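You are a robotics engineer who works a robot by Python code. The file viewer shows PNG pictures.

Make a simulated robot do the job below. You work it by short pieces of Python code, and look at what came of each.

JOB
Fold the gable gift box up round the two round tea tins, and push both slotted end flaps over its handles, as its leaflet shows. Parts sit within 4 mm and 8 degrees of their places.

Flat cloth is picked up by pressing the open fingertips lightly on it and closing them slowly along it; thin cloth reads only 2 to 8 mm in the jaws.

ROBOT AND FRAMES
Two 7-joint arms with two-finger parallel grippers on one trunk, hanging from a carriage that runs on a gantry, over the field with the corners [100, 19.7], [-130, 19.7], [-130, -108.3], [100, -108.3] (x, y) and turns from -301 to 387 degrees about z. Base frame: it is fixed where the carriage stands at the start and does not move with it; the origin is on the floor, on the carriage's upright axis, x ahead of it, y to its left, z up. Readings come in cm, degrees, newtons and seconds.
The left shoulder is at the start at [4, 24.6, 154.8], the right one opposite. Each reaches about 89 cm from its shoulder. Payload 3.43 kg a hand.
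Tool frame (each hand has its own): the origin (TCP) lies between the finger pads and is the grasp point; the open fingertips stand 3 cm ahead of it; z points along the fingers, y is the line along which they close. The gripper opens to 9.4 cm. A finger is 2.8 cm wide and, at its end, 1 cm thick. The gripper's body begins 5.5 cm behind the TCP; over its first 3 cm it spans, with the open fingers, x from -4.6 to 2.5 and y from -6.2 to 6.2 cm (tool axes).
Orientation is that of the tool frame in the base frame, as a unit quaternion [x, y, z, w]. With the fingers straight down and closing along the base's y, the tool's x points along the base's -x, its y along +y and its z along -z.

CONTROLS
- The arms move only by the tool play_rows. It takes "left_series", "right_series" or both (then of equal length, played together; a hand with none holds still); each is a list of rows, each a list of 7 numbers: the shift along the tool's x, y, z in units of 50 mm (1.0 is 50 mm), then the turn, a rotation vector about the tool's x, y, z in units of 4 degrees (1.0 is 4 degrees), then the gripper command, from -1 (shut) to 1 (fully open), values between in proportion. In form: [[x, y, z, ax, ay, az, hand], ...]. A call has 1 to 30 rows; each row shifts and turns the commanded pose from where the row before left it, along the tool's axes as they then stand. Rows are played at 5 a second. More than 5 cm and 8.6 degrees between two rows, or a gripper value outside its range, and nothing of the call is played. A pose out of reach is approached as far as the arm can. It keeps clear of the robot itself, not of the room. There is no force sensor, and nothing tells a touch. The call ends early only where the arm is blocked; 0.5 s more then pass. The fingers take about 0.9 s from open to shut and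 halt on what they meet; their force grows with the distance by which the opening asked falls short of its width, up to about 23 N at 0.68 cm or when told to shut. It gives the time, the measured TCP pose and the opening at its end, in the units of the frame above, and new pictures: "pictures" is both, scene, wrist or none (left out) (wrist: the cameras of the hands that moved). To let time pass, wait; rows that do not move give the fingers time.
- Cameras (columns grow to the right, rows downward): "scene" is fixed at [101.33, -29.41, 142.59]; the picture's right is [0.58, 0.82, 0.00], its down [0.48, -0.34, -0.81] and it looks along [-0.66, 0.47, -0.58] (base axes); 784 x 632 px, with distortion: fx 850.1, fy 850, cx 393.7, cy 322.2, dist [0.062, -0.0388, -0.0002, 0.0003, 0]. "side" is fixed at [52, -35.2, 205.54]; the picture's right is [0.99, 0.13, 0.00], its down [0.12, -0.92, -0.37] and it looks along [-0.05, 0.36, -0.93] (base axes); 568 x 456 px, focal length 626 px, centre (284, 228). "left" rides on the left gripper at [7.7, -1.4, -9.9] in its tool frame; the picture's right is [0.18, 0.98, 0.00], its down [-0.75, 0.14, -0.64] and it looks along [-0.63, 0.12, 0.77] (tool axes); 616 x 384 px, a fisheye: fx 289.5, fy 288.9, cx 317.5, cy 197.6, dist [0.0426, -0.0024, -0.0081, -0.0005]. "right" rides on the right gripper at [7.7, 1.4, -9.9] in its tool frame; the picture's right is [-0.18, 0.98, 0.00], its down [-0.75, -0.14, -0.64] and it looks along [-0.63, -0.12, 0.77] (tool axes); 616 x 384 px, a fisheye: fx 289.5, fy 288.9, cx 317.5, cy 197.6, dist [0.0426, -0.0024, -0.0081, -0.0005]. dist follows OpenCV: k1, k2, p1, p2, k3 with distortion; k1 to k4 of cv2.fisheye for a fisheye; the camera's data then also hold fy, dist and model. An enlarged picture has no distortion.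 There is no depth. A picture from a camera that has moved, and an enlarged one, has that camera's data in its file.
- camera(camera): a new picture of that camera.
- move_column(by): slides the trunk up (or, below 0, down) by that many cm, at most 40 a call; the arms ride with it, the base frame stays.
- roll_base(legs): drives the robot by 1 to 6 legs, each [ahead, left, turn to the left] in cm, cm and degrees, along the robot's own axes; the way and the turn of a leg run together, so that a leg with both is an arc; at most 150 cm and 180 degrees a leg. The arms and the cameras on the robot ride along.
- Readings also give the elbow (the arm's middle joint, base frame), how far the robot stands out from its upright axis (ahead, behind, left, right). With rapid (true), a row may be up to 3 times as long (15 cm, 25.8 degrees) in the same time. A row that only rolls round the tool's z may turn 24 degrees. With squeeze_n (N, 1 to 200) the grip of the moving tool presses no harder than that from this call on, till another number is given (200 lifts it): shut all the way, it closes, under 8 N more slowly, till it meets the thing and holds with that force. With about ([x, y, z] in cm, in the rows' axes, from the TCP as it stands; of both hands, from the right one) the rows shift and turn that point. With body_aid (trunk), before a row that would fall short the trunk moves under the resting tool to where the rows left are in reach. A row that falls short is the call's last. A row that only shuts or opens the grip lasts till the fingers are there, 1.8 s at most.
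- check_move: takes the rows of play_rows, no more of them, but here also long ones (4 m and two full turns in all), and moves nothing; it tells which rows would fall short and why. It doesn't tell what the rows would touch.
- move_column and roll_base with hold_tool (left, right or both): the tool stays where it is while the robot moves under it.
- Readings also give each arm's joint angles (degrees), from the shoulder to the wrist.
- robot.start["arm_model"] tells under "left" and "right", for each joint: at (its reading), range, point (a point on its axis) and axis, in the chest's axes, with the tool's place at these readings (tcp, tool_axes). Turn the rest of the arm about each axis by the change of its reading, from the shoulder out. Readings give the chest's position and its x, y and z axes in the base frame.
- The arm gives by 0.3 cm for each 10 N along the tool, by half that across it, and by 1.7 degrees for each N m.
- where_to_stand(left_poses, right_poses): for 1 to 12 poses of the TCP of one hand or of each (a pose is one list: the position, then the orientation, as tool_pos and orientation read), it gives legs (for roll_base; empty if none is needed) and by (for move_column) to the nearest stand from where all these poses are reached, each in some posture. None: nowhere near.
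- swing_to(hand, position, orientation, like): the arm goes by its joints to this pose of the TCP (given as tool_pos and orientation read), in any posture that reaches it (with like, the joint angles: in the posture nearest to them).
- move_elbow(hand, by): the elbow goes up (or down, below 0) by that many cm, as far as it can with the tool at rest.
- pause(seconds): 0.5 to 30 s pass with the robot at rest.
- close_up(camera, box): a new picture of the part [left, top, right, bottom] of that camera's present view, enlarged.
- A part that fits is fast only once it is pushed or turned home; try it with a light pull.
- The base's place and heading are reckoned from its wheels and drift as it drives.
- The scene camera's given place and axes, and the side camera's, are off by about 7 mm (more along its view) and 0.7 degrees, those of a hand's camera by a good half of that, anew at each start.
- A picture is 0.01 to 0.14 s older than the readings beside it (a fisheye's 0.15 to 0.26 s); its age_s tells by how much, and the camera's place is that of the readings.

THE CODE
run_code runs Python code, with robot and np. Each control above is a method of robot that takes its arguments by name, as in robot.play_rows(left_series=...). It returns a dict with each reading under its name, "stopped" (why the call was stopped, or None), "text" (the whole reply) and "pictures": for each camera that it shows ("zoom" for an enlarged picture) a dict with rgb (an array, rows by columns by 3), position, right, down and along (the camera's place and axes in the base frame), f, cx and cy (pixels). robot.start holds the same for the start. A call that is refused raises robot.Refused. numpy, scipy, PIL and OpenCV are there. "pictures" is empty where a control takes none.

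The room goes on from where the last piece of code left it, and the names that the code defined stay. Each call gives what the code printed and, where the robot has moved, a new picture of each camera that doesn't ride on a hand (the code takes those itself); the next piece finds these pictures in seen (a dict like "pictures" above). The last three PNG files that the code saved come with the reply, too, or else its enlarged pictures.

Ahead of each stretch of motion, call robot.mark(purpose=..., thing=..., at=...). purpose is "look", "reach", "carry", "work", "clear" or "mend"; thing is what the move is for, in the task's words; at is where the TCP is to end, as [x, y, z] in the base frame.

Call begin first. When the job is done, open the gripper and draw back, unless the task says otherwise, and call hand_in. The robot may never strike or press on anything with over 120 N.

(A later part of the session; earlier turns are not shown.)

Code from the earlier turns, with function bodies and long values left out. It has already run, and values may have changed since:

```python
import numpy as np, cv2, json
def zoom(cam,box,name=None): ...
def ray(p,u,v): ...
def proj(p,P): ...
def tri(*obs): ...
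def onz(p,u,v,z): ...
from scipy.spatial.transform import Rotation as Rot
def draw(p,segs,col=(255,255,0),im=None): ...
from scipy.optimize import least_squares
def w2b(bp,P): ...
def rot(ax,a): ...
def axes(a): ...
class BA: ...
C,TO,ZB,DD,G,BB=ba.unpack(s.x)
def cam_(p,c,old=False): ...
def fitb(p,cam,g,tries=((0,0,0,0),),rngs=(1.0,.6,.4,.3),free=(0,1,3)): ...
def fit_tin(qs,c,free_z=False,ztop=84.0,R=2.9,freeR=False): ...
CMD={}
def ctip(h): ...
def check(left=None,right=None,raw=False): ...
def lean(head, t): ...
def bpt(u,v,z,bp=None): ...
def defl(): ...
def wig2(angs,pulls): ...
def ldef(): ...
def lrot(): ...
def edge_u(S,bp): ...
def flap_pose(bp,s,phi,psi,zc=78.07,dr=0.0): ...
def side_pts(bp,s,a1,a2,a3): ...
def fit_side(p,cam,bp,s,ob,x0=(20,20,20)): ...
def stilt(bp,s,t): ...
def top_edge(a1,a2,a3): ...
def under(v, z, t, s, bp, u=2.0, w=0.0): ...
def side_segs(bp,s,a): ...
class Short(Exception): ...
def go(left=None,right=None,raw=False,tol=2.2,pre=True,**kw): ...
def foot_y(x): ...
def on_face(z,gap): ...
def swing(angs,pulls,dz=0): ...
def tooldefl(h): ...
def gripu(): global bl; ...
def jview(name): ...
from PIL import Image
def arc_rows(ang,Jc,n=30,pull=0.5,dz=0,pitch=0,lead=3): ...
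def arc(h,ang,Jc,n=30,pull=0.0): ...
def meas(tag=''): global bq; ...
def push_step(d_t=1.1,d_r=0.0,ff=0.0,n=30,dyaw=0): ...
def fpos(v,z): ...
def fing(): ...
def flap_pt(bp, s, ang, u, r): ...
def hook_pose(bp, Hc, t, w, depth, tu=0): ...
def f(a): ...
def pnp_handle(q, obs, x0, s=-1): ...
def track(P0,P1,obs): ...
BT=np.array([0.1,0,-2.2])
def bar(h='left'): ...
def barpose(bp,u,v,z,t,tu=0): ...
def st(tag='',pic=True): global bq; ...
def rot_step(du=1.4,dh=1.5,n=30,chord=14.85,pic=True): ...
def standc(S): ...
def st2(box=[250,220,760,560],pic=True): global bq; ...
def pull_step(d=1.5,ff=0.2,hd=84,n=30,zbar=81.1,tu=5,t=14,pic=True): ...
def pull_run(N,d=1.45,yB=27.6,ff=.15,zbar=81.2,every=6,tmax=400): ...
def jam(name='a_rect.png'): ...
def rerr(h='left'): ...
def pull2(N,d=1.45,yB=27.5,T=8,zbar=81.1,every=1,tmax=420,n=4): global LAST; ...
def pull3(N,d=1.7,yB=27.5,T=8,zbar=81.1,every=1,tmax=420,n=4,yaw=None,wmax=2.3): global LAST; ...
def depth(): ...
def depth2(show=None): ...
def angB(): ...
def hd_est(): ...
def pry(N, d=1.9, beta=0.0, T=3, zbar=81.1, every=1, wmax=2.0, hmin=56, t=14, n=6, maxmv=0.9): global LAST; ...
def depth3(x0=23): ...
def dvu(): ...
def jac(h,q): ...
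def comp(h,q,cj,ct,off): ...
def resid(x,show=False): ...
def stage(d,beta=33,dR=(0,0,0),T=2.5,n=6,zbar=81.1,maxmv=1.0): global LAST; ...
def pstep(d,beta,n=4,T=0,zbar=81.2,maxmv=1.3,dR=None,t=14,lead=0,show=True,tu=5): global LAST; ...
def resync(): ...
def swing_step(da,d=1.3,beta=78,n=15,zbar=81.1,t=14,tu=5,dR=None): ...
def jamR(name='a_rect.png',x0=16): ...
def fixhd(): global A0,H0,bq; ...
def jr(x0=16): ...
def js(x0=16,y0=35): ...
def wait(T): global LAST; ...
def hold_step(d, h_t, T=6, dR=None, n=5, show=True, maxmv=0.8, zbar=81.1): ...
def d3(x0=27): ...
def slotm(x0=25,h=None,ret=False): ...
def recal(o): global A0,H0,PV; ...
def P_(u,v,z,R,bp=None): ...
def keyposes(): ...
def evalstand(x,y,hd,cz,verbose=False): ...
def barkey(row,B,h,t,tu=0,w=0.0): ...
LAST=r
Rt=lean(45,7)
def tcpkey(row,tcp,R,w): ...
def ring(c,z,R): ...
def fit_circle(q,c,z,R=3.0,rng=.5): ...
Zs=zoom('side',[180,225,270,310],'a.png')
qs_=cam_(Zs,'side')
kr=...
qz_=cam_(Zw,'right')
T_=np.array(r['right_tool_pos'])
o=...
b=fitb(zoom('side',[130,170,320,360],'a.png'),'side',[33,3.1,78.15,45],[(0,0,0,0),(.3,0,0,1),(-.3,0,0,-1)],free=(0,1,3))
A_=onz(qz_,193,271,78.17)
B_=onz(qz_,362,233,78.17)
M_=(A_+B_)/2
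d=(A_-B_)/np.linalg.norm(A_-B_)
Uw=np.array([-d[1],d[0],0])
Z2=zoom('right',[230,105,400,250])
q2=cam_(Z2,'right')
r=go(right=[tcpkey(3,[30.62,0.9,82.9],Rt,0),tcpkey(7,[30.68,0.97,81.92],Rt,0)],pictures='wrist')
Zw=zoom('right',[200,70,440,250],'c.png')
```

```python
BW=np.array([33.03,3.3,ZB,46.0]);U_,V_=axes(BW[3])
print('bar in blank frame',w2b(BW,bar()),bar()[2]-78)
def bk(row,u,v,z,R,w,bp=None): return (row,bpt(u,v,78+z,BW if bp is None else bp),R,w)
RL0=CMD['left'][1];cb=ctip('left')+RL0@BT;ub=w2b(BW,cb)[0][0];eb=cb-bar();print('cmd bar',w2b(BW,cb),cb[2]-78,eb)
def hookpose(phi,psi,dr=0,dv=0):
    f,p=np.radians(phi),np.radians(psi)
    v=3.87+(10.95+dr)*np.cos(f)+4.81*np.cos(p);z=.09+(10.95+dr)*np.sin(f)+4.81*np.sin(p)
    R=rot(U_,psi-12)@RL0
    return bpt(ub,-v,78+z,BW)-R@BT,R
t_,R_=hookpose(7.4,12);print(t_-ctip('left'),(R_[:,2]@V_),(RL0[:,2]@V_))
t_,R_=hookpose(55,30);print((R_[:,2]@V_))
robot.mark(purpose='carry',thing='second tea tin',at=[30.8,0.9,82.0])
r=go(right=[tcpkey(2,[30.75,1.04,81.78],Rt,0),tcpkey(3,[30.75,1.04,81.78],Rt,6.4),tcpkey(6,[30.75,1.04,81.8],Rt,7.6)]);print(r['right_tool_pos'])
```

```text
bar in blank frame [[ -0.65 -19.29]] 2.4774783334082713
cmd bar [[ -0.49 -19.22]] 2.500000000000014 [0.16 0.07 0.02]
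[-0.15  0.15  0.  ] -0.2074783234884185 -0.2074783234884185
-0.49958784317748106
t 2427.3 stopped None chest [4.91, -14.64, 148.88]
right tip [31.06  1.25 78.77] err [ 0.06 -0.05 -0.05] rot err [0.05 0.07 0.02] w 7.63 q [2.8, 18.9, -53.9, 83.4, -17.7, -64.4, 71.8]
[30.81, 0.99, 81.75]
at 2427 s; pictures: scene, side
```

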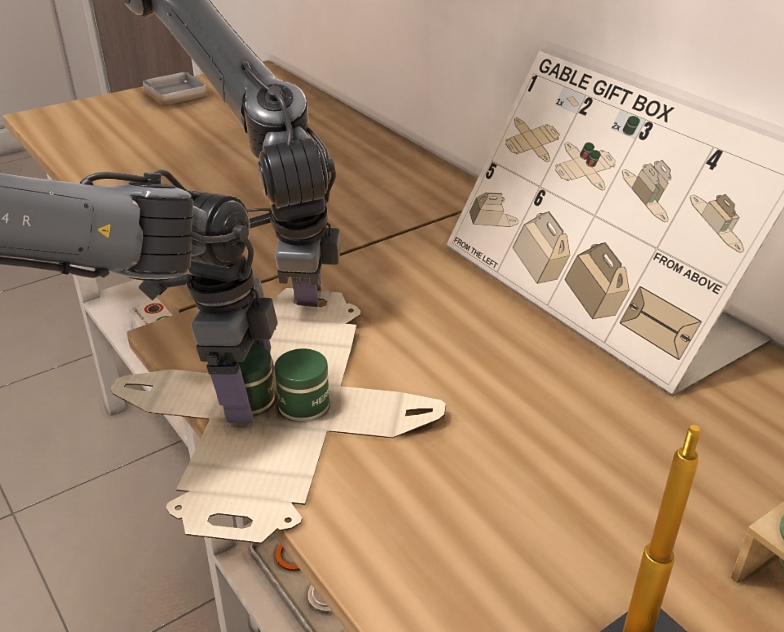

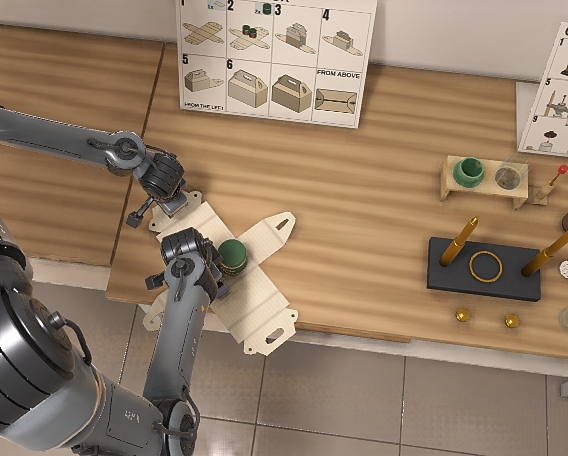

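```python
def slerp(R0,R1,s): return Rot.from_rotvec(Rot.from_matrix(R1@R0.T).as_rotvec()*s).as_matrix()@R0
RB=lean(125,62)
kr=[bk(6,-2.8,0.2,7.2,slerp(Rt,RB,.06),7.6),bk(13,-5,12,8.5,slerp(Rt,RB,.48),3),bk(20,-5.6,22.8,3,slerp(Rt,RB,.9),0),bk(25,-5,21.8,-2.6,RB,0),bk(30,-4,15.3,-2.9,RB,0)]
t0,R0_=ctip('left'),CMD['left'][1]
kl=[(9,t0,R0_,0)]+[(row,*hookpose(ph,ps,-.2),0) for row,ph,ps in((13,13,14.5),(17,24,19),(21,37,24),(25,48,28),(30,56,30))]
check(left=kl,right=kr)
robot.mark(purpose='work',thing='side walls of the gift box',at=[24,11,91])
r=go(left=kl,right=kr,pictures='wrist')
Image.fromarray(np.vstack([r['pictures']['left']['rgb'],r['pictures']['right']['rgb']])).save('c.png')
Sc=zoom('scene',[100,220,460,560],'b.png');Zs=zoom('side',[130,170,320,360],'a.png')
```

```text
left_series 30 max step 0.7 turn 1.3
right_series 30 max step 2.5 turn 7.0
every row is in reach
t 2433.8 stopped None chest [4.91, -14.64, 148.81]
left tip [21.72 13.66 87.67] err [-0.12  0.13  0.17] rot err [ 0.01 -0.03 -0.15] w 1.46 q [11.1, 5.8, -55.2, 79.0, -16.5, -106.1, 73.3]
right tip [ 41.31 -10.22  75.12] err [ 0.05 -0.01  0.02] rot err [-0.05 -0.11 -0.02] w 0.0 q [18.9, 31.1, -91.0, 32.2, 1.1, 59.1, 22.2]
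at 2434 s; pictures: scene, side, c.png, b.png, a.png
```

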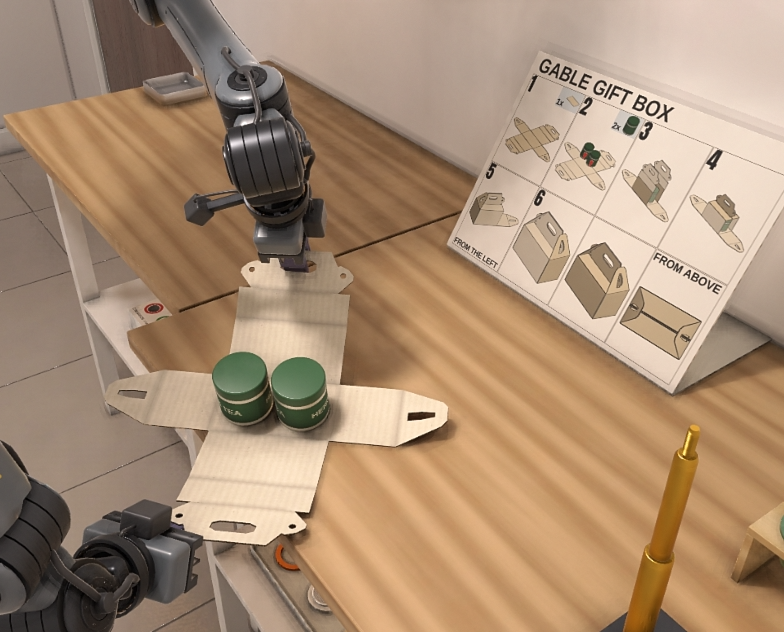

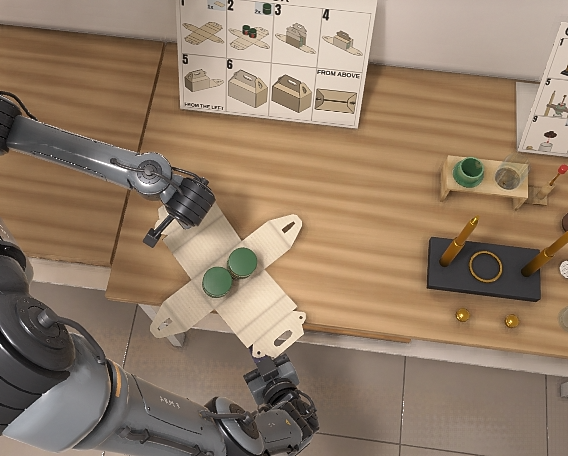

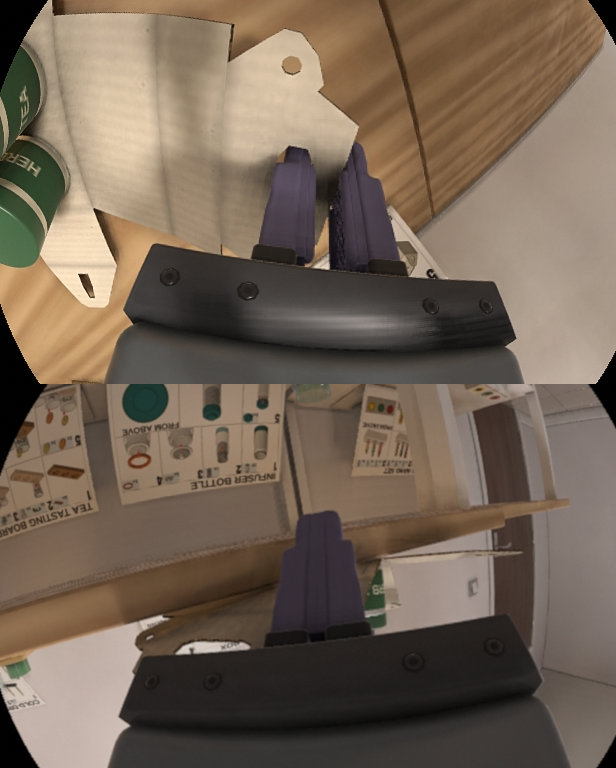

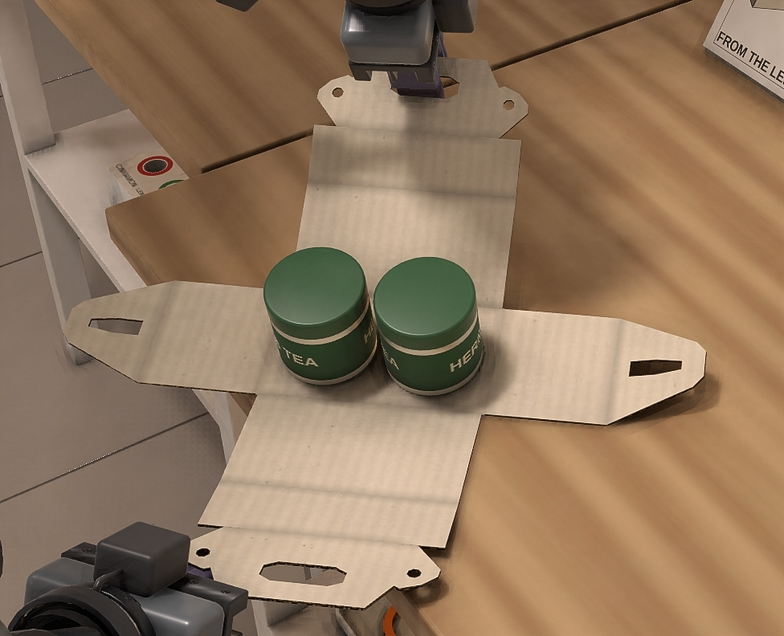

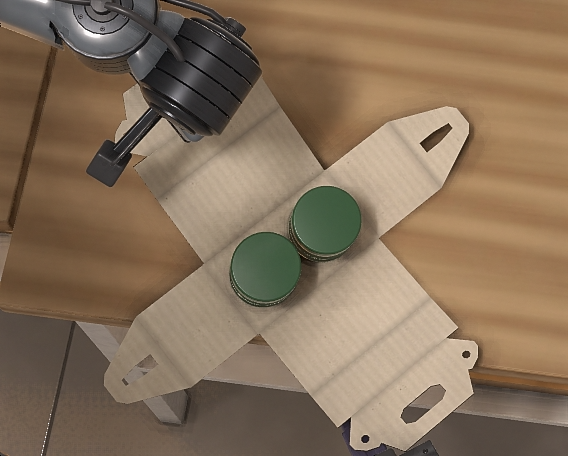

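```python
qa_,qb_=cam_(Sc,'scene'),cam_(Zs,'side')
def T2(a,b,qa=None,qb=None):
    o=tri((qa_ if qa is None else qa,*a),(qb_ if qb is None else qb,*b)) if False else None
def tri2(qa,a,qb,b):
    A=np.zeros((3,3));B=np.zeros(3);L=[]
    for q,p in((qa,a),(qb,b)):
        P1=onz(q,p[0],p[1],70.);o=np.array(q['position'],float);d=(P1-o)/np.linalg.norm(P1-o);M=np.eye(3)-np.outer(d,d);A+=M;B+=M@o;L.append((o,M))
    X=np.linalg.solve(A,B);return X,np.linalg.norm(L[0][1]@(X-L[0][0]))*2
for nm,a,b in (('farL',(503,307),(324,168)),('farR',(483,415),(378,238)),('nearR',(256,394),(259,334)),('roofR far',(446,548),(458,329)),('far gable cr R',(607,424),(442,188)),('far gable cr L',(626,319),(388,123)),('near gable R',(138,384),(195,388)),('near gable L',(178,282),(138,317))):
    X,e=tri2(qa_,a,qb_,b);print(nm,w2b(BW,X)[0],round(X[2]-78,2),round(e,2))
```

```text
farL [ 7.25 -2.23] 1.83 0.08
farR [7.42 5.37] -0.13 0.1
nearR [-6.13  5.91] 0.15 0.01
roofR far [ 7.68 16.39] 0.68 0.25
far gable cr R [14.77  5.34] 0.19 0.08
far gable cr L [14.68 -2.27] 1.66 0.43
near gable R [-13.22   6.36] 0.37 0.02
near gable L [-13.45  -1.37] 1.89 0.14
at 2434 s; pictures: none, as the robot has not moved
```

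```python
def onplane(q,px,P0,n):
    o,d=ray(q,*px);return o+d*((np.array(P0)-o)@n)/(d@n)
fr,_=tri2(qa_,(483,415),qb_,(378,238));nr,_=tri2(qa_,(256,394),qb_,(259,334))
hd_=np.degrees(np.arctan2(*(fr-nr)[[1,0]]));print('heading',hd_);U2,V2=axes(hd_)
def prof(q,pts,P0,U2,V2):
    P=[onplane(q,p,P0,U2) for p in pts];Y=np.array([[(p-P0)@V2,p[2]-78] for p in P])
    d=np.diff(Y,axis=0);print(Y.round(2).tolist(),'len',np.linalg.norm(d,axis=1).round(2),'ang',np.degrees(np.arctan2(d[:,1],abs(d[:,0]))).round(1))
prof(qa_,[(483,415),(503,307),(516,196),(521,141)],fr,U2,V2)
prof(qa_,[(483,415),(458,502),(446,548)],fr,U2,V2)
Zl=zoom('side',[130,190,260,290],'a.png');Zc=zoom('scene',[200,240,380,450],'b.png')
print(w2b(BW,bar()),bar()[2]-78)
```

```text
heading 48.274024336915225
[[-0.23, -0.32], [-8.15, 1.35], [-14.29, 5.44], [-16.89, 7.94]] len [8.09 7.39 3.6 ] ang [11.9 33.7 43.9]
[[-0.23, -0.32], [7.74, 0.8], [11.23, 1.03]] len [8.06 3.49] ang [8.  3.8]
[[ -0.48 -14.23]] 11.574939918292472
at 2434 s; pictures: a.png, b.png
```

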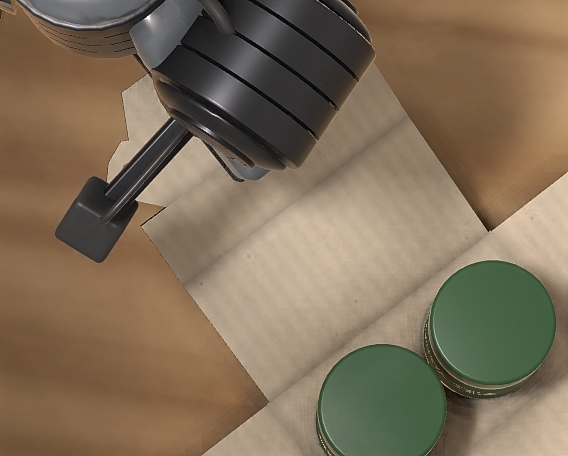

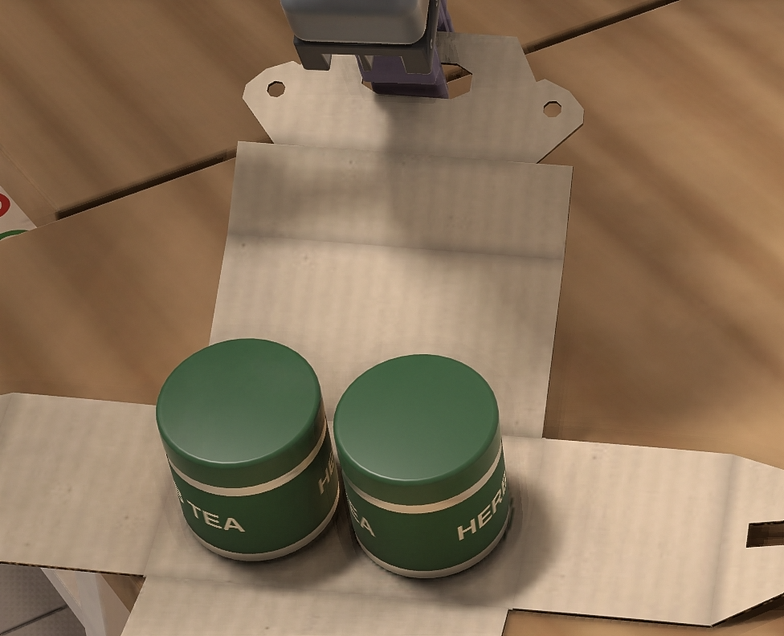

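```python
BW=np.array([33.3,3.55,ZB,47.5]);U_,V_=axes(BW[3])
def pushR(row,phi,r,u,w,t=62,hd=None,vc=3.87,bp=None):
    bp=BW if bp is None else bp
    R=lean(bp[3]+90 if hd is None else hd,t);f=np.radians(phi)
    c=bpt(u,vc+r*np.cos(f)+.12*np.sin(f),78.09+r*np.sin(f)-.12*np.cos(f),bp)
    return (row,c+1.15*R[:,0],R,w)
kr=[(5,bpt(-3.6,16.6,78.2,BW),lean(128,62),0),pushR(11,20,12.2,-1.8,2.5,hd=133,vc=5.2),pushR(18,40,12.2,0,6.5,vc=4.4),pushR(26,58,12.2,0,7,vc=4.0)]
check(right=kr)
robot.mark(purpose='work',thing='side walls of the gift box',at=list(kr[-1][1]-3*kr[-1][2][:,2]))
r=go(right=kr,pictures='wrist')
Image.fromarray(np.vstack([robot.camera(camera='left')['pictures']['left']['rgb'],r['pictures']['right']['rgb']])).save('c.png')
Sc=zoom('scene',[100,220,460,560],'b.png');Zs=zoom('side',[130,170,320,360],'a.png')
```

```text
right_series 26 max step 1.0 turn 0.9
every row is in reach
t 2439.6 stopped None chest [4.91, -14.63, 148.82]
right tip [41.54 -3.95 87.43] err [0.06 0.01 0.07] rot err [ 0.03 -0.02  0.19] w 6.97 q [39.3, 47.9, -101.9, 69.9, -12.0, 45.1, 21.1]
at 2440 s; pictures: scene, side, c.png, b.png, a.png
```

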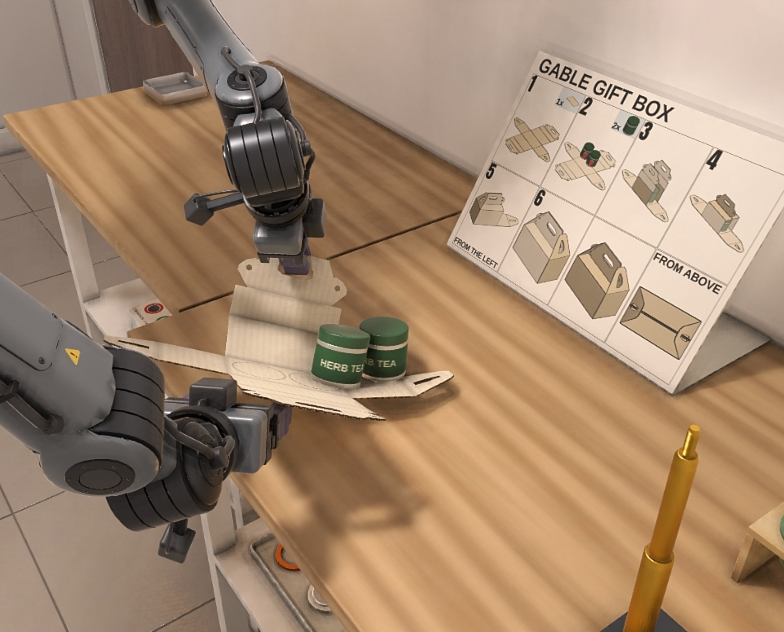

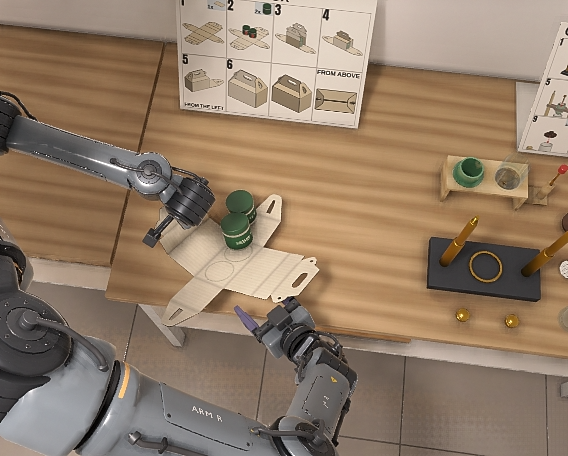

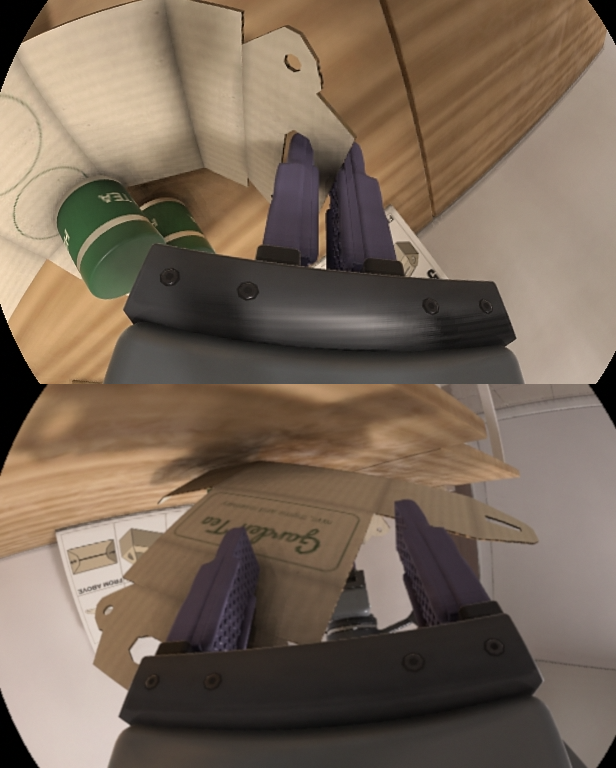

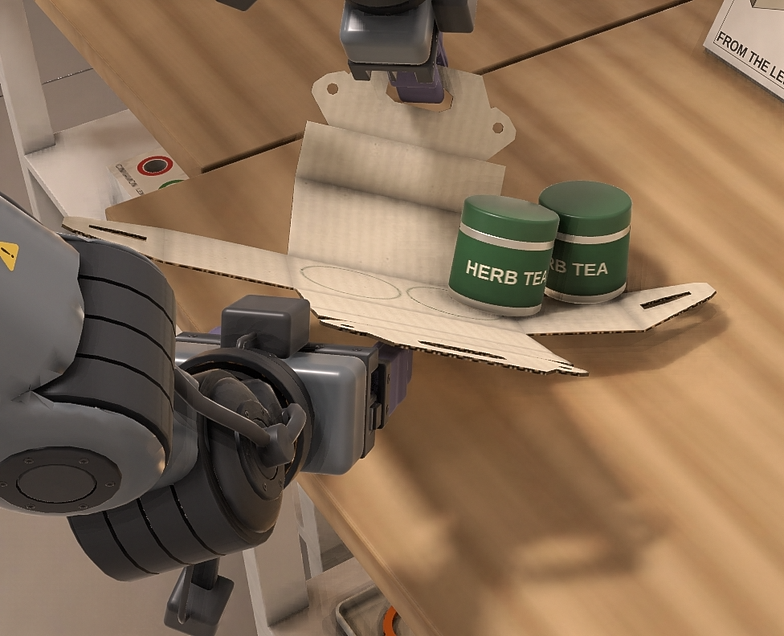

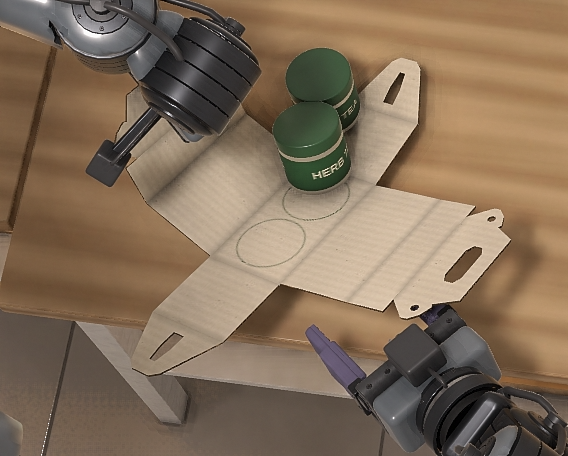

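```python
print(LAST['left_gripper_width'],bar(),rerr())
Zs=zoom('side',[150,170,330,330],'a.png');Sc=zoom('scene',[200,240,470,440],'b.png')
Zl=zoom('left',[0,0,400,300],'c.png')
```

```text
1.19 [22.45 12.79 89.56] [-0.35 -0.04 -0.19]
at 2440 s; pictures: a.png, b.png, c.png
```

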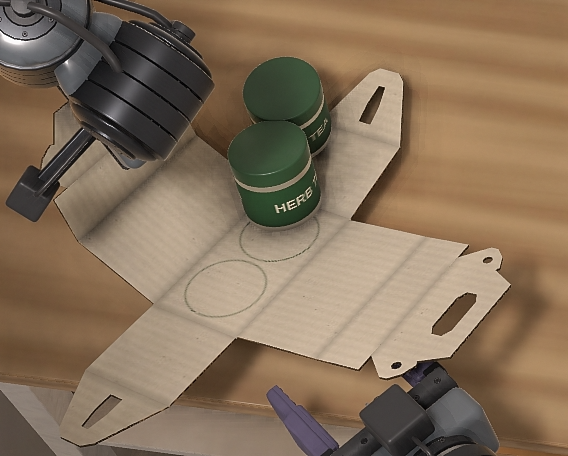

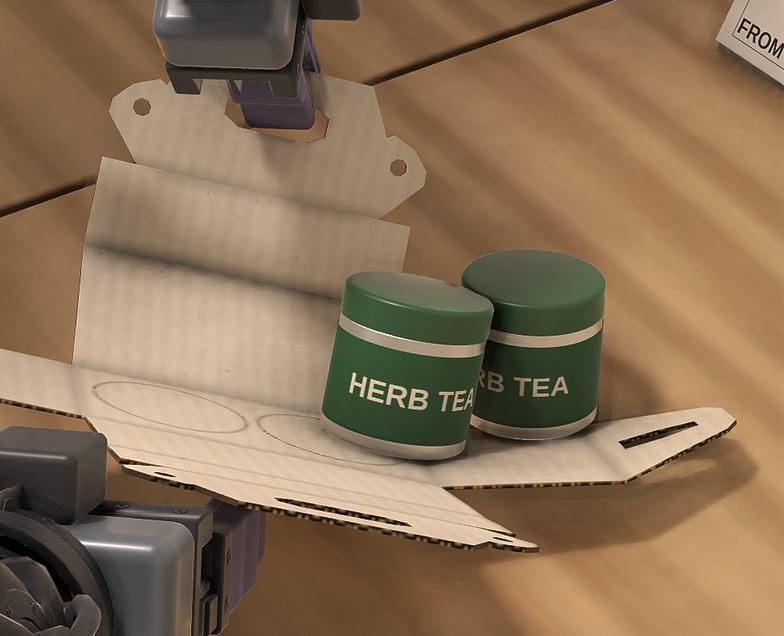

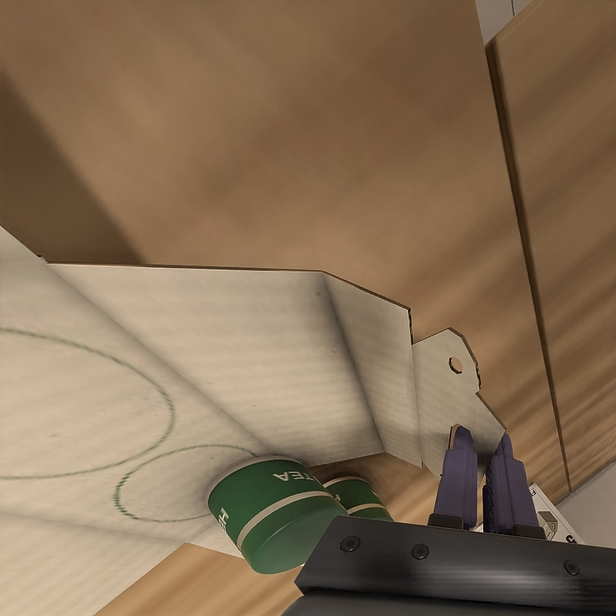

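```python
PN=['x','y','z','hd','roll','pitch','L1','L2','L3','R1','R2','R3','N1','N2','F1','F2']
def mframe(m):
    R=Rot.from_euler('ZYX',[m['hd'],-m['pitch'],-m['roll']],degrees=True).as_matrix() # roll>0: right side up, pitch>0: far end up
    return np.array([m['x'],m['y'],m['z']]),R
def mside(m,s,u,r,w=0.09):
    k='L' if s<0 else 'R';v=3.87;z=0;a=0
    for L,i in zip((7.3,3.65,99),(1,2,3)):
        a+=np.radians(m[k+str(i)]);d=min(r,L);v+=d*np.cos(a);z+=d*np.sin(a);r-=d
        if r<=1e-9:break
    v-=w*np.sin(a);z+=w*np.cos(a);O_,R=mframe(m);return O_+R@[u,-s*v,z]
def mend(m,e,v,r,w=0.09):
    k='N' if e<0 else 'F';u=6.72;z=0;a=0
    for L,i in zip((7.38,99),(1,2)):
        a+=np.radians(m[k+str(i)]);d=min(r,L);u+=d*np.cos(a);z+=d*np.sin(a);r-=d
        if r<=1e-9:break
    u-=w*np.sin(a);z+=w*np.cos(a);O_,R=mframe(m);return O_+R@[e*u,-v,z]
def mpt(m,n,w=0.0):
    s=-1 if 'L' in n[1:] else 1;e=-1 if 'N' in n[1:] else 1;t=n[0]
    if t in 'cwr': return mside(m,s,e*6.72,dict(c=0,w=7.3,r=10.95)[t],w)
    if t=='h': return mside(m,s,e*5.52,13.25,w)
    if t=='t': return mside(m,s,e*3.75,16.46,w)
    if t=='g': return mend(m,e,s*3.87,7.38,w)
    if t=='p': return mend(m,e,s*1.0,12.97,w)
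    if t=='q': return mend(m,e,s*1.7,12.2,w)
    if t=='s': return mend(m,e,0,8.38,w)
    if t=='S': return mend(m,e,0,11.55,w)
HOUT=[(4.9,10.95),(6.75,12.6),(6.8,13.4),(6.0,14.3),(5.1,14.6),(4.75,14.4),(3.75,16.46)]
def msegs(m,w=0.0):
    S=[]
    def poly(P): S.extend(zip(P[:-1],P[1:]))
    for s in (-1,1):
        for e in (-1,1):
            poly([mside(m,s,e*6.72,r,w) for r in (0,7.3,10.95)]);poly([mside(m,s,e*u,r+1e-6,w) for u,r in HOUT])
        for r,u in ((0,6.72),(7.3,6.72),(10.95,6.72),(16.46,3.75),(13.46,2.16),(15.06,2.16)): poly([mside(m,s,-u,r,w),mside(m,s,u,r,w)])
    for e in (-1,1):
        poly([mend(m,e,v,r,w) for v,r in ((-3.87,0),(-3.87,7.38),(-1.7,12.2),(-1,12.97),(1,12.97),(1.7,12.2),(3.87,7.38),(3.87,0),(-3.87,0))])
        poly([mend(m,e,-3.87,7.38,w),mend(m,e,3.87,7.38,w)])
        poly([mend(m,e,v,r,w) for v,r in ((-.54,8.38),(-.54,9.98),(-.33,11.55),(.33,11.55),(.54,9.98),(.54,8.38),(-.54,8.38))])
    return S
def mfit(m0,obs,free=None,prior=.02,w=0.05):
    free=free or PN;m=dict(m0)
    def f(x):
        m.update(zip(free,x));return np.r_[np.concatenate([proj(q,mpt(m,n,w))[0]-px for q,o in obs for n,px in o.items()]),[prior*(m[k]-m0[k]) for k in free]]
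    s=least_squares(f,[m0[k] for k in free],loss='soft_l1',f_scale=2);f(s.x)
    n=len(s.fun)-len(free);print({k:round(float(v),2 if k in 'xyz' else 1) for k,v in m.items()},'res px med/max',np.median(abs(s.fun[:n])).round(1),abs(s.fun[:n]).max().round(1))
    return m
def mshow(m,qs,name):
    ims=[draw(q,msegs(m,.05)) for q in qs];H_=max(i.shape[0] for i in ims)
    Image.fromarray(np.hstack([np.pad(i,((0,H_-i.shape[0]),(0,0),(0,0))) for i in ims])).save(name)
M0=dict.fromkeys(PN,0.);M0.update(x=33,y=5,z=81,hd=65,roll=20,pitch=-10,L1=70,L2=-30,L3=10,F1=10,F2=20)
qa_,qb_=cam_(Sc,'scene'),cam_(Zs,'side')
M=mfit(M0,[(qb_,dict(cLN=(153,303),cRN=(237,339),cRF=(351,220),wLN=(79,240),rLN=(55,200),wLF=(193,134),wRN=(318,361),rRN=(358,369),rRF=(467,244),hRN=(396,365),hRF=(488,260),tRN=(452,357),tRF=(511,284),gNL=(89,368),gNR=(168,407),gFR=(402,146),pFL=(381,68),pFR=(399,72),pNL=(62,437),pNR=(79,445))),
 (qa_,dict(cLN=(73,366),cRN=(82,416),cRF=(442,487),wLN=(86,242),rLN=(103,157),rLF=(410,227),hLN=(141,106),hLF=(398,168),tLF=(377,87),gFR=(626,483),hRF=(505,539)))])
mshow(M,[qa_,qb_],'a.png')
for n in ('cLN','cRN','cLF','cRF','gFL','gFR','rRN','tRN','tRF','pNL','pFL'): print(n,mpt(M,n).round(1))
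for nm,a,b in (('tin1 top',(535,277),(283,88)),('tin2 top',(418,292),(268,150))): print(nm,tri((qa_,*a),(qb_,*b)))
```

```text
{'x': 35.04, 'y': 4.02, 'z': 82.74, 'hd': 61.1, 'roll': 24.4, 'pitch': -19.6, 'L1': 31.1, 'L2': 42.7, 'L3': 14.4, 'R1': 6.5, 'R2': 6.8, 'R3': -5.0, 'N1': 1.0, 'N2': 1.1, 'F1': 12.2, 'F2': 17.7} res px med/max 0.8 4.7
cLN [28.6 -0.3 83.5]
cRN [35.3 -2.8 86.5]
cLF [34.8 10.8 79. ]
cRF [41.4  8.3 82. ]
gFL [37.7 17.5 77.9]
gFR [44.4 15.  80.9]
rRN [44.3 -5.4 92.1]
tRN [50.2 -4.3 93.9]
tRF [53.6  1.8 91.4]
pNL [ 25.1 -11.7  89.2]
pFL [41.8 21.9 79.8]
tin1 top (array([35.23, 17.18, 84.38]), [0.0, 0.0])
tin2 top (array([35.13, 11.59, 85.92]), [0.06, 0.06])
at 2440 s; pictures: a.png
```

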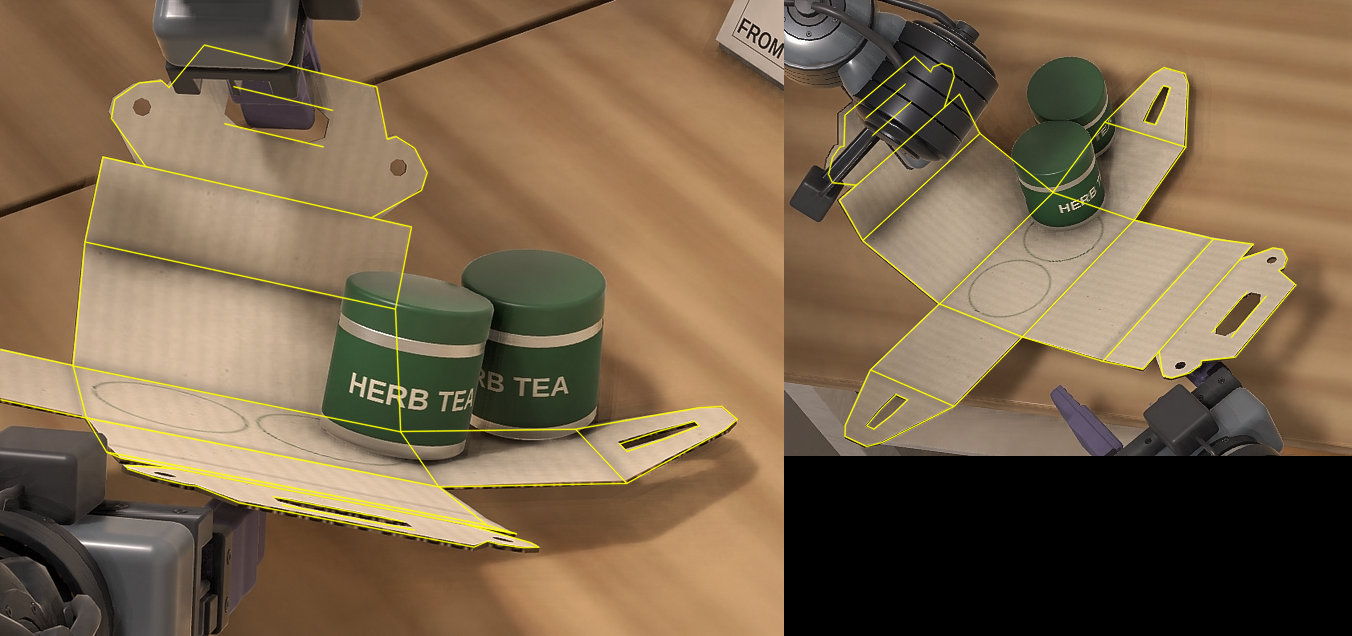

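```python
BW=np.array([34,4.4,ZB,52.]);U_,V_=axes(52.)
def hookpose(phi,psi,dr=0,bp=None,u=-0.3,yaw=1.5):
    bp=BW if bp is None else bp;f,p=np.radians(phi),np.radians(psi)
    v=3.87+(10.95+dr)*np.cos(f)+4.81*np.cos(p);z=.09+(10.95+dr)*np.sin(f)+4.81*np.sin(p)
    R=stilt(np.r_[0,0,0,bp[3]+yaw],-1,psi)
    return bpt(u,-v,78+z,bp)-R@BT,R
tE,RE=hookpose(7.6,12,-.2);t0,R0_=ctip('left'),CMD['left'][1]
mid=(t0+tE)/2+np.array([0,0,0.6])
kl=[(14,mid,slerp(R0_,RE,.5),0),(30,tE,RE,0)]
kr=[(12,np.array([43.2,-7.0,83.6]),lean(134,62),3.5),(21,np.array([44.6,-10.3,79.0]),lean(132,62),0),(30,np.array([44.9,-11.3,74.6]),lean(132,62),0)]
check(left=kl,right=kr)
robot.mark(purpose='mend',thing='gift box blank',at=list(tE-3*RE[:,2]))
r=go(left=kl,right=kr,pictures='wrist')
Image.fromarray(np.vstack([r['pictures']['left']['rgb'],r['pictures']['right']['rgb']])).save('c.png')
Sc=zoom('scene',[110,250,470,560],'b.png');Zs=zoom('side',[130,170,320,360],'a.png')
```

```text
left_series 30 max step 0.5 turn 0.9
right_series 30 max step 0.7 turn 0.4
right hand would fall short: row 26, 27, 28 (row 26: the arm is stretched; short by 0.6 cm and 0.0 degrees; the last pose is in reach with the trunk moved by -10.0 cm; with body_aid the robot looks for a place from which the rows are in reach)
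Traceback (most recent call last):
  File "code194", line 13, in <module>
    r=go(left=kl,right=kr,pictures='wrist')
  File "code66", line 8, in go
    if 'every row is in reach' not in t: raise Short('not played: '+t)
                                         ^^^^^^^^^^^^^^^^^^^^^^^^^^^^^
Short: not played: right hand would fall short: row 26, 27, 28 (row 26: the arm is stretched; short by 0.6 cm and 0.0 degrees; the last pose is in reach with the trunk moved by -10.0 cm; with body_aid the robot looks for a place from which the rows are in reach)
at 2440 s; pictures: scene, side
```

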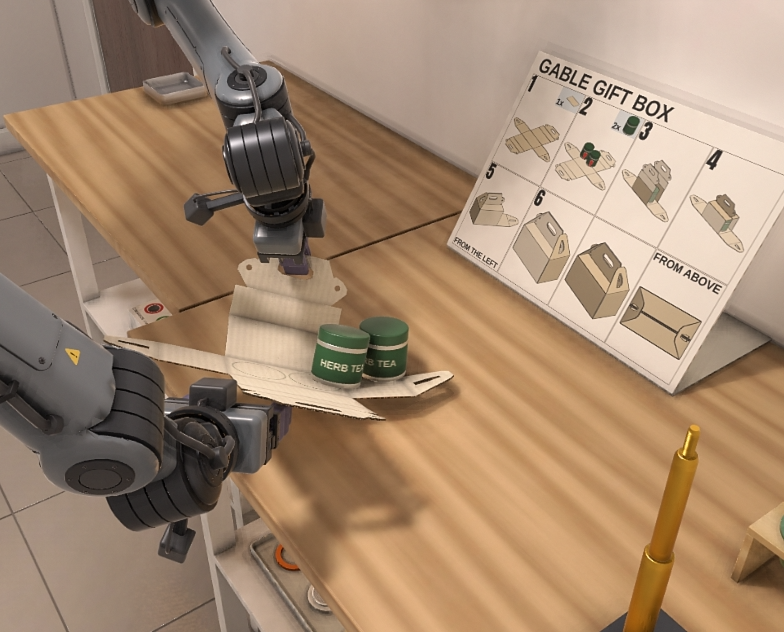

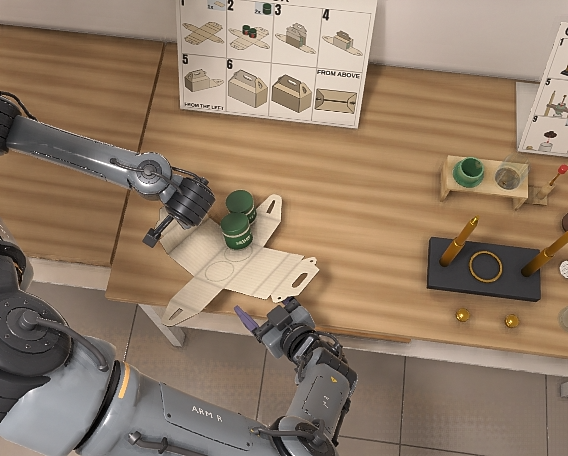

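```python
kr=[(12,np.array([43.2,-7.0,83.6]),lean(132,60),3.5),(21,np.array([44.2,-10.3,79.2]),lean(127,57),0),(30,np.array([44.0,-12.2,76.0]),lean(122,55),0)]
check(left=kl,right=kr)
r=go(left=kl,right=kr,pictures='wrist')
Image.fromarray(np.vstack([r['pictures']['left']['rgb'],r['pictures']['right']['rgb']])).save('c.png')
Sc=zoom('scene',[110,250,470,560],'b.png');Zs=zoom('side',[130,170,320,360],'a.png')
```

```text
left_series 30 max step 0.5 turn 0.9
right_series 30 max step 0.7 turn 0.8
every row is in reach
t 2446.0 stopped None chest [4.92, -14.62, 148.86]
left tip [18.42 16.32 78.51] err [ 0.08 -0.04  0.15] rot err [ 0.17  0.09 -0.07] w 1.3 q [3.5, 12.4, -43.5, 75.7, -19.1, -78.6, 69.8]
right tip [ 44.06 -12.18  76.11] err [0.07 0.01 0.1 ] rot err [0.3  0.07 0.19] w 0.0 q [20.1, 40.6, -91.2, 46.5, -0.3, 47.3, 23.3]
at 2446 s; pictures: scene, side, c.png, b.png, a.png
```

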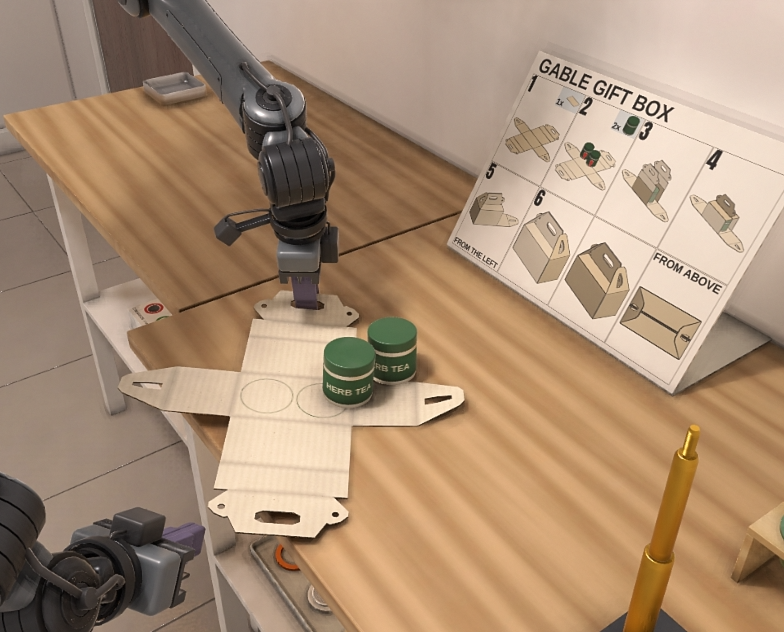

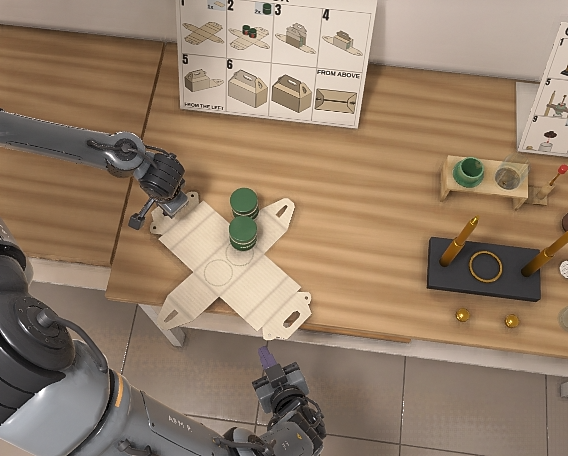

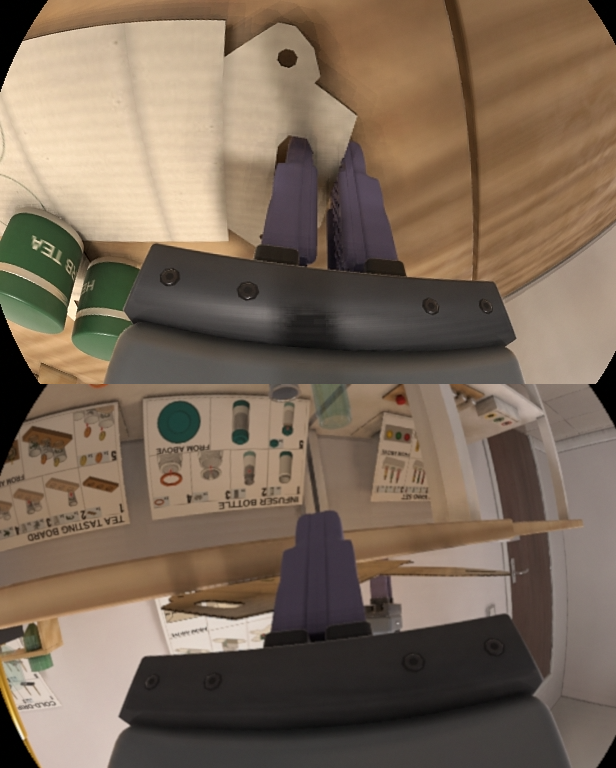

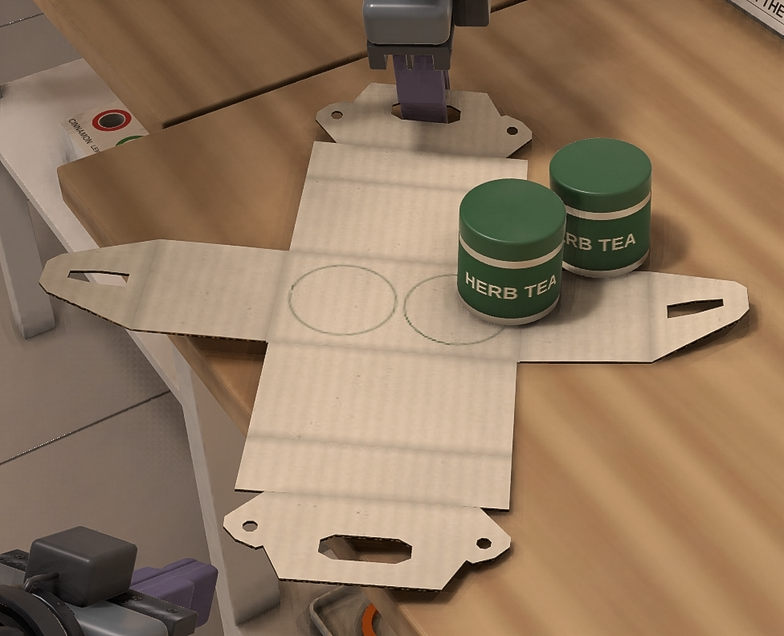

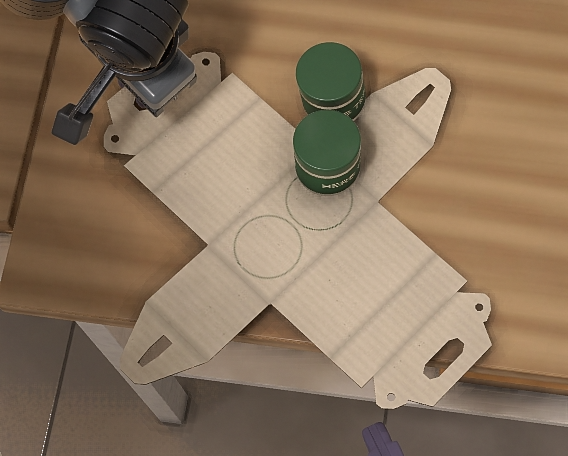

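```python
qa_,qb_=cam_(Sc,'scene'),cam_(Zs,'side')
M0=dict.fromkeys(PN,0.);M0.update(x=34,y=5,z=78.3,hd=54,L1=5,F2=20)
M=mfit(M0,[(qb_,dict(cLN=(207,244),cRN=(271,303),cRF=(379,201),rLN=(124,164),rLF=(233,73),rRN=(362,386),rRF=(467,285),hRN=(391,398),hRF=(479,307),tRN=(434,406),tRF=(493,345),hLN=(115,139),hLF=(205,62),gNL=(146,301),gNR=(212,357),gFR=(435,148),pFL=(435,68),pFR=(451,82),pNL=(121,362),pNR=(137,380))),
 (qa_,dict(cLN=(289,250),cRN=(267,341),cRF=(518,362),rLN=(314,142),rLF=(528,160),hLN=(336,115),hLF=(512,131),rRN=(235,489),rRF=(509,509),hRN=(250,526),hRF=(483,543),tRN=(280,581),tRF=(441,588),gFR=(652,362),gNL=(161,239),gNR=(133,329)))])
mshow(M,[qa_,qb_],'a.png')
for nm,a,b in (('tin1 top',(601,171),(329,74)),('tin2 top',(512,214),(327,142))):
    X=tri((qa_,*a),(qb_,*b));print(nm,X,fit_tin([qa_,qb_],X[0],free_z=True,ztop=X[0][2]))
```

```text
{'x': 34.52, 'y': 5.02, 'z': 78.75, 'hd': 54.4, 'roll': -0.1, 'pitch': -6.0, 'L1': -1.1, 'L2': 1.0, 'L3': 14.6, 'R1': 0.4, 'R2': 2.7, 'R3': -0.9, 'N1': 0.6, 'N2': 12.7, 'F1': 5.4, 'F2': 9.7} res px med/max 0.5 4.6
tin1 top (array([36.  , 17.73, 83.52]), [0.06, 0.06]) (array([35.94, 17.75, 83.84,  2.9 ]), [29, 29], np.float64(0.012))
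tin2 top (array([36.85, 11.1 , 83.94]), [0.04, 0.04]) (array([36.76, 11.15, 84.21,  2.9 ]), [22, 17], np.float64(0.033))
at 2446 s; pictures: a.png
```

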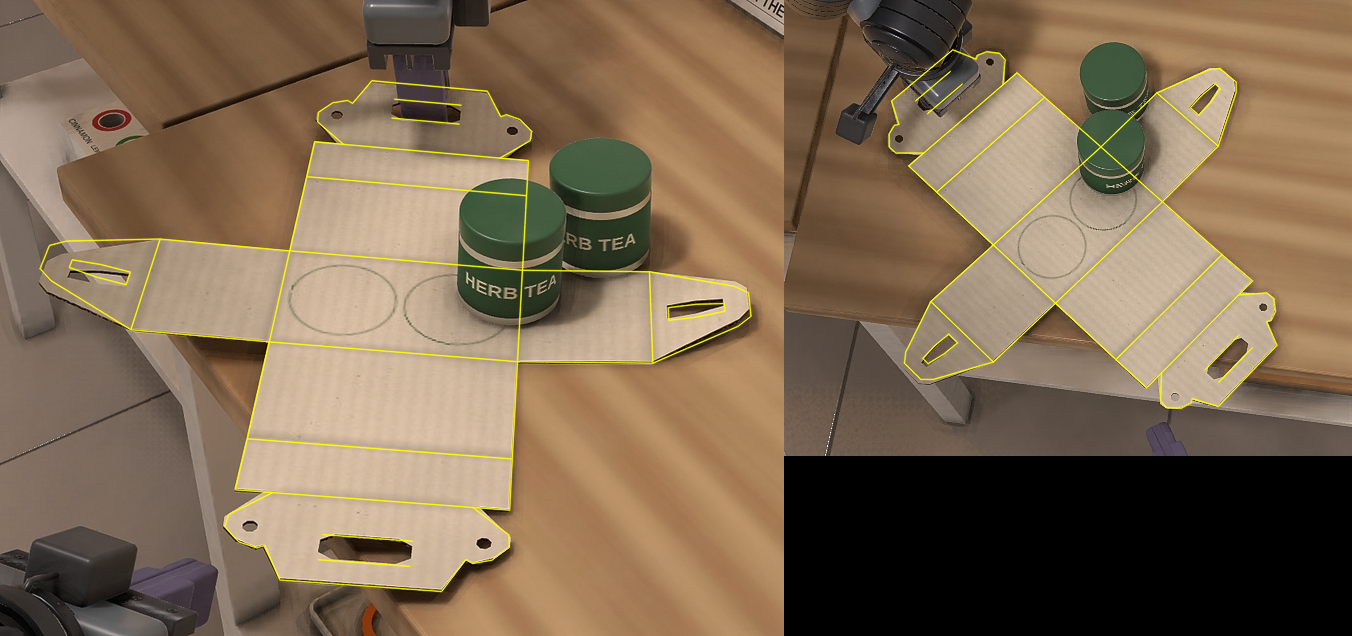

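```python
BW=np.array([34.5,5.0,ZB,54.4]);U_,V_=axes(BW[3])
t0,R0_=ctip('left'),CMD['left'][1];Pv=t0-1.5*R0_[:,2];Q_=rot(V_,6)
kl=[(8,t0,R0_,0),(22,Pv+Q_@(t0-Pv)+[0,0,0.0],Q_@R0_,0)]
Rt=lean(70,7);RB=CMD['right'][1]
kr=[(6,np.array([43.6,-14.6,81.5]),slerp(RB,Rt,.12),0),(15,np.array([40,-3,90]),slerp(RB,Rt,.62),4),tcpkey(26,[36.7,11.1,90.5],Rt,8.2)]
check(left=kl,right=kr)
robot.mark(purpose='mend',thing='second tea tin',at=[36.7,11.1,82])
r=go(left=kl,right=kr,pictures='wrist')
Rw=cam_(r['pictures']['right'],'right');Image.fromarray(Rw['rgb']).save('c.png')
print(fit_tin([Rw],[36.76,11.15],ztop=84.15),fit_tin([Rw],[35.94,17.75],ztop=83.9))
Sc=zoom('scene',[110,250,470,560],'b.png');Zs=zoom('side',[130,170,320,360],'a.png')
```

```text
left_series 26 max step 0.0 turn 0.6
right_series 26 max step 2.2 turn 4.6
every row is in reach
t 2451.4 stopped None chest [4.91, -14.63, 148.84]
left tip [18.5  16.5  78.42] err [0.05 0.04 0.05] rot err [-0.34 -0.19  0.24] w 1.3 q [4.9, 16.6, -52.0, 78.6, -13.0, -75.6, 73.3]
right tip [36.8  11.46 87.53] err [-0.03  0.02  0.01] rot err [-0.1  -0.09  0.33] w 8.22 q [37.7, 17.4, -73.2, 76.8, -61.5, -48.3, 101.0]
(array([36.52, 11.07, 84.15,  2.9 ]), [20], np.float64(0.005)) (array([35.94, 17.99, 83.9 ,  2.9 ]), [27], np.float64(0.012))
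at 2451 s; pictures: scene, side, c.png, b.png, a.png
```

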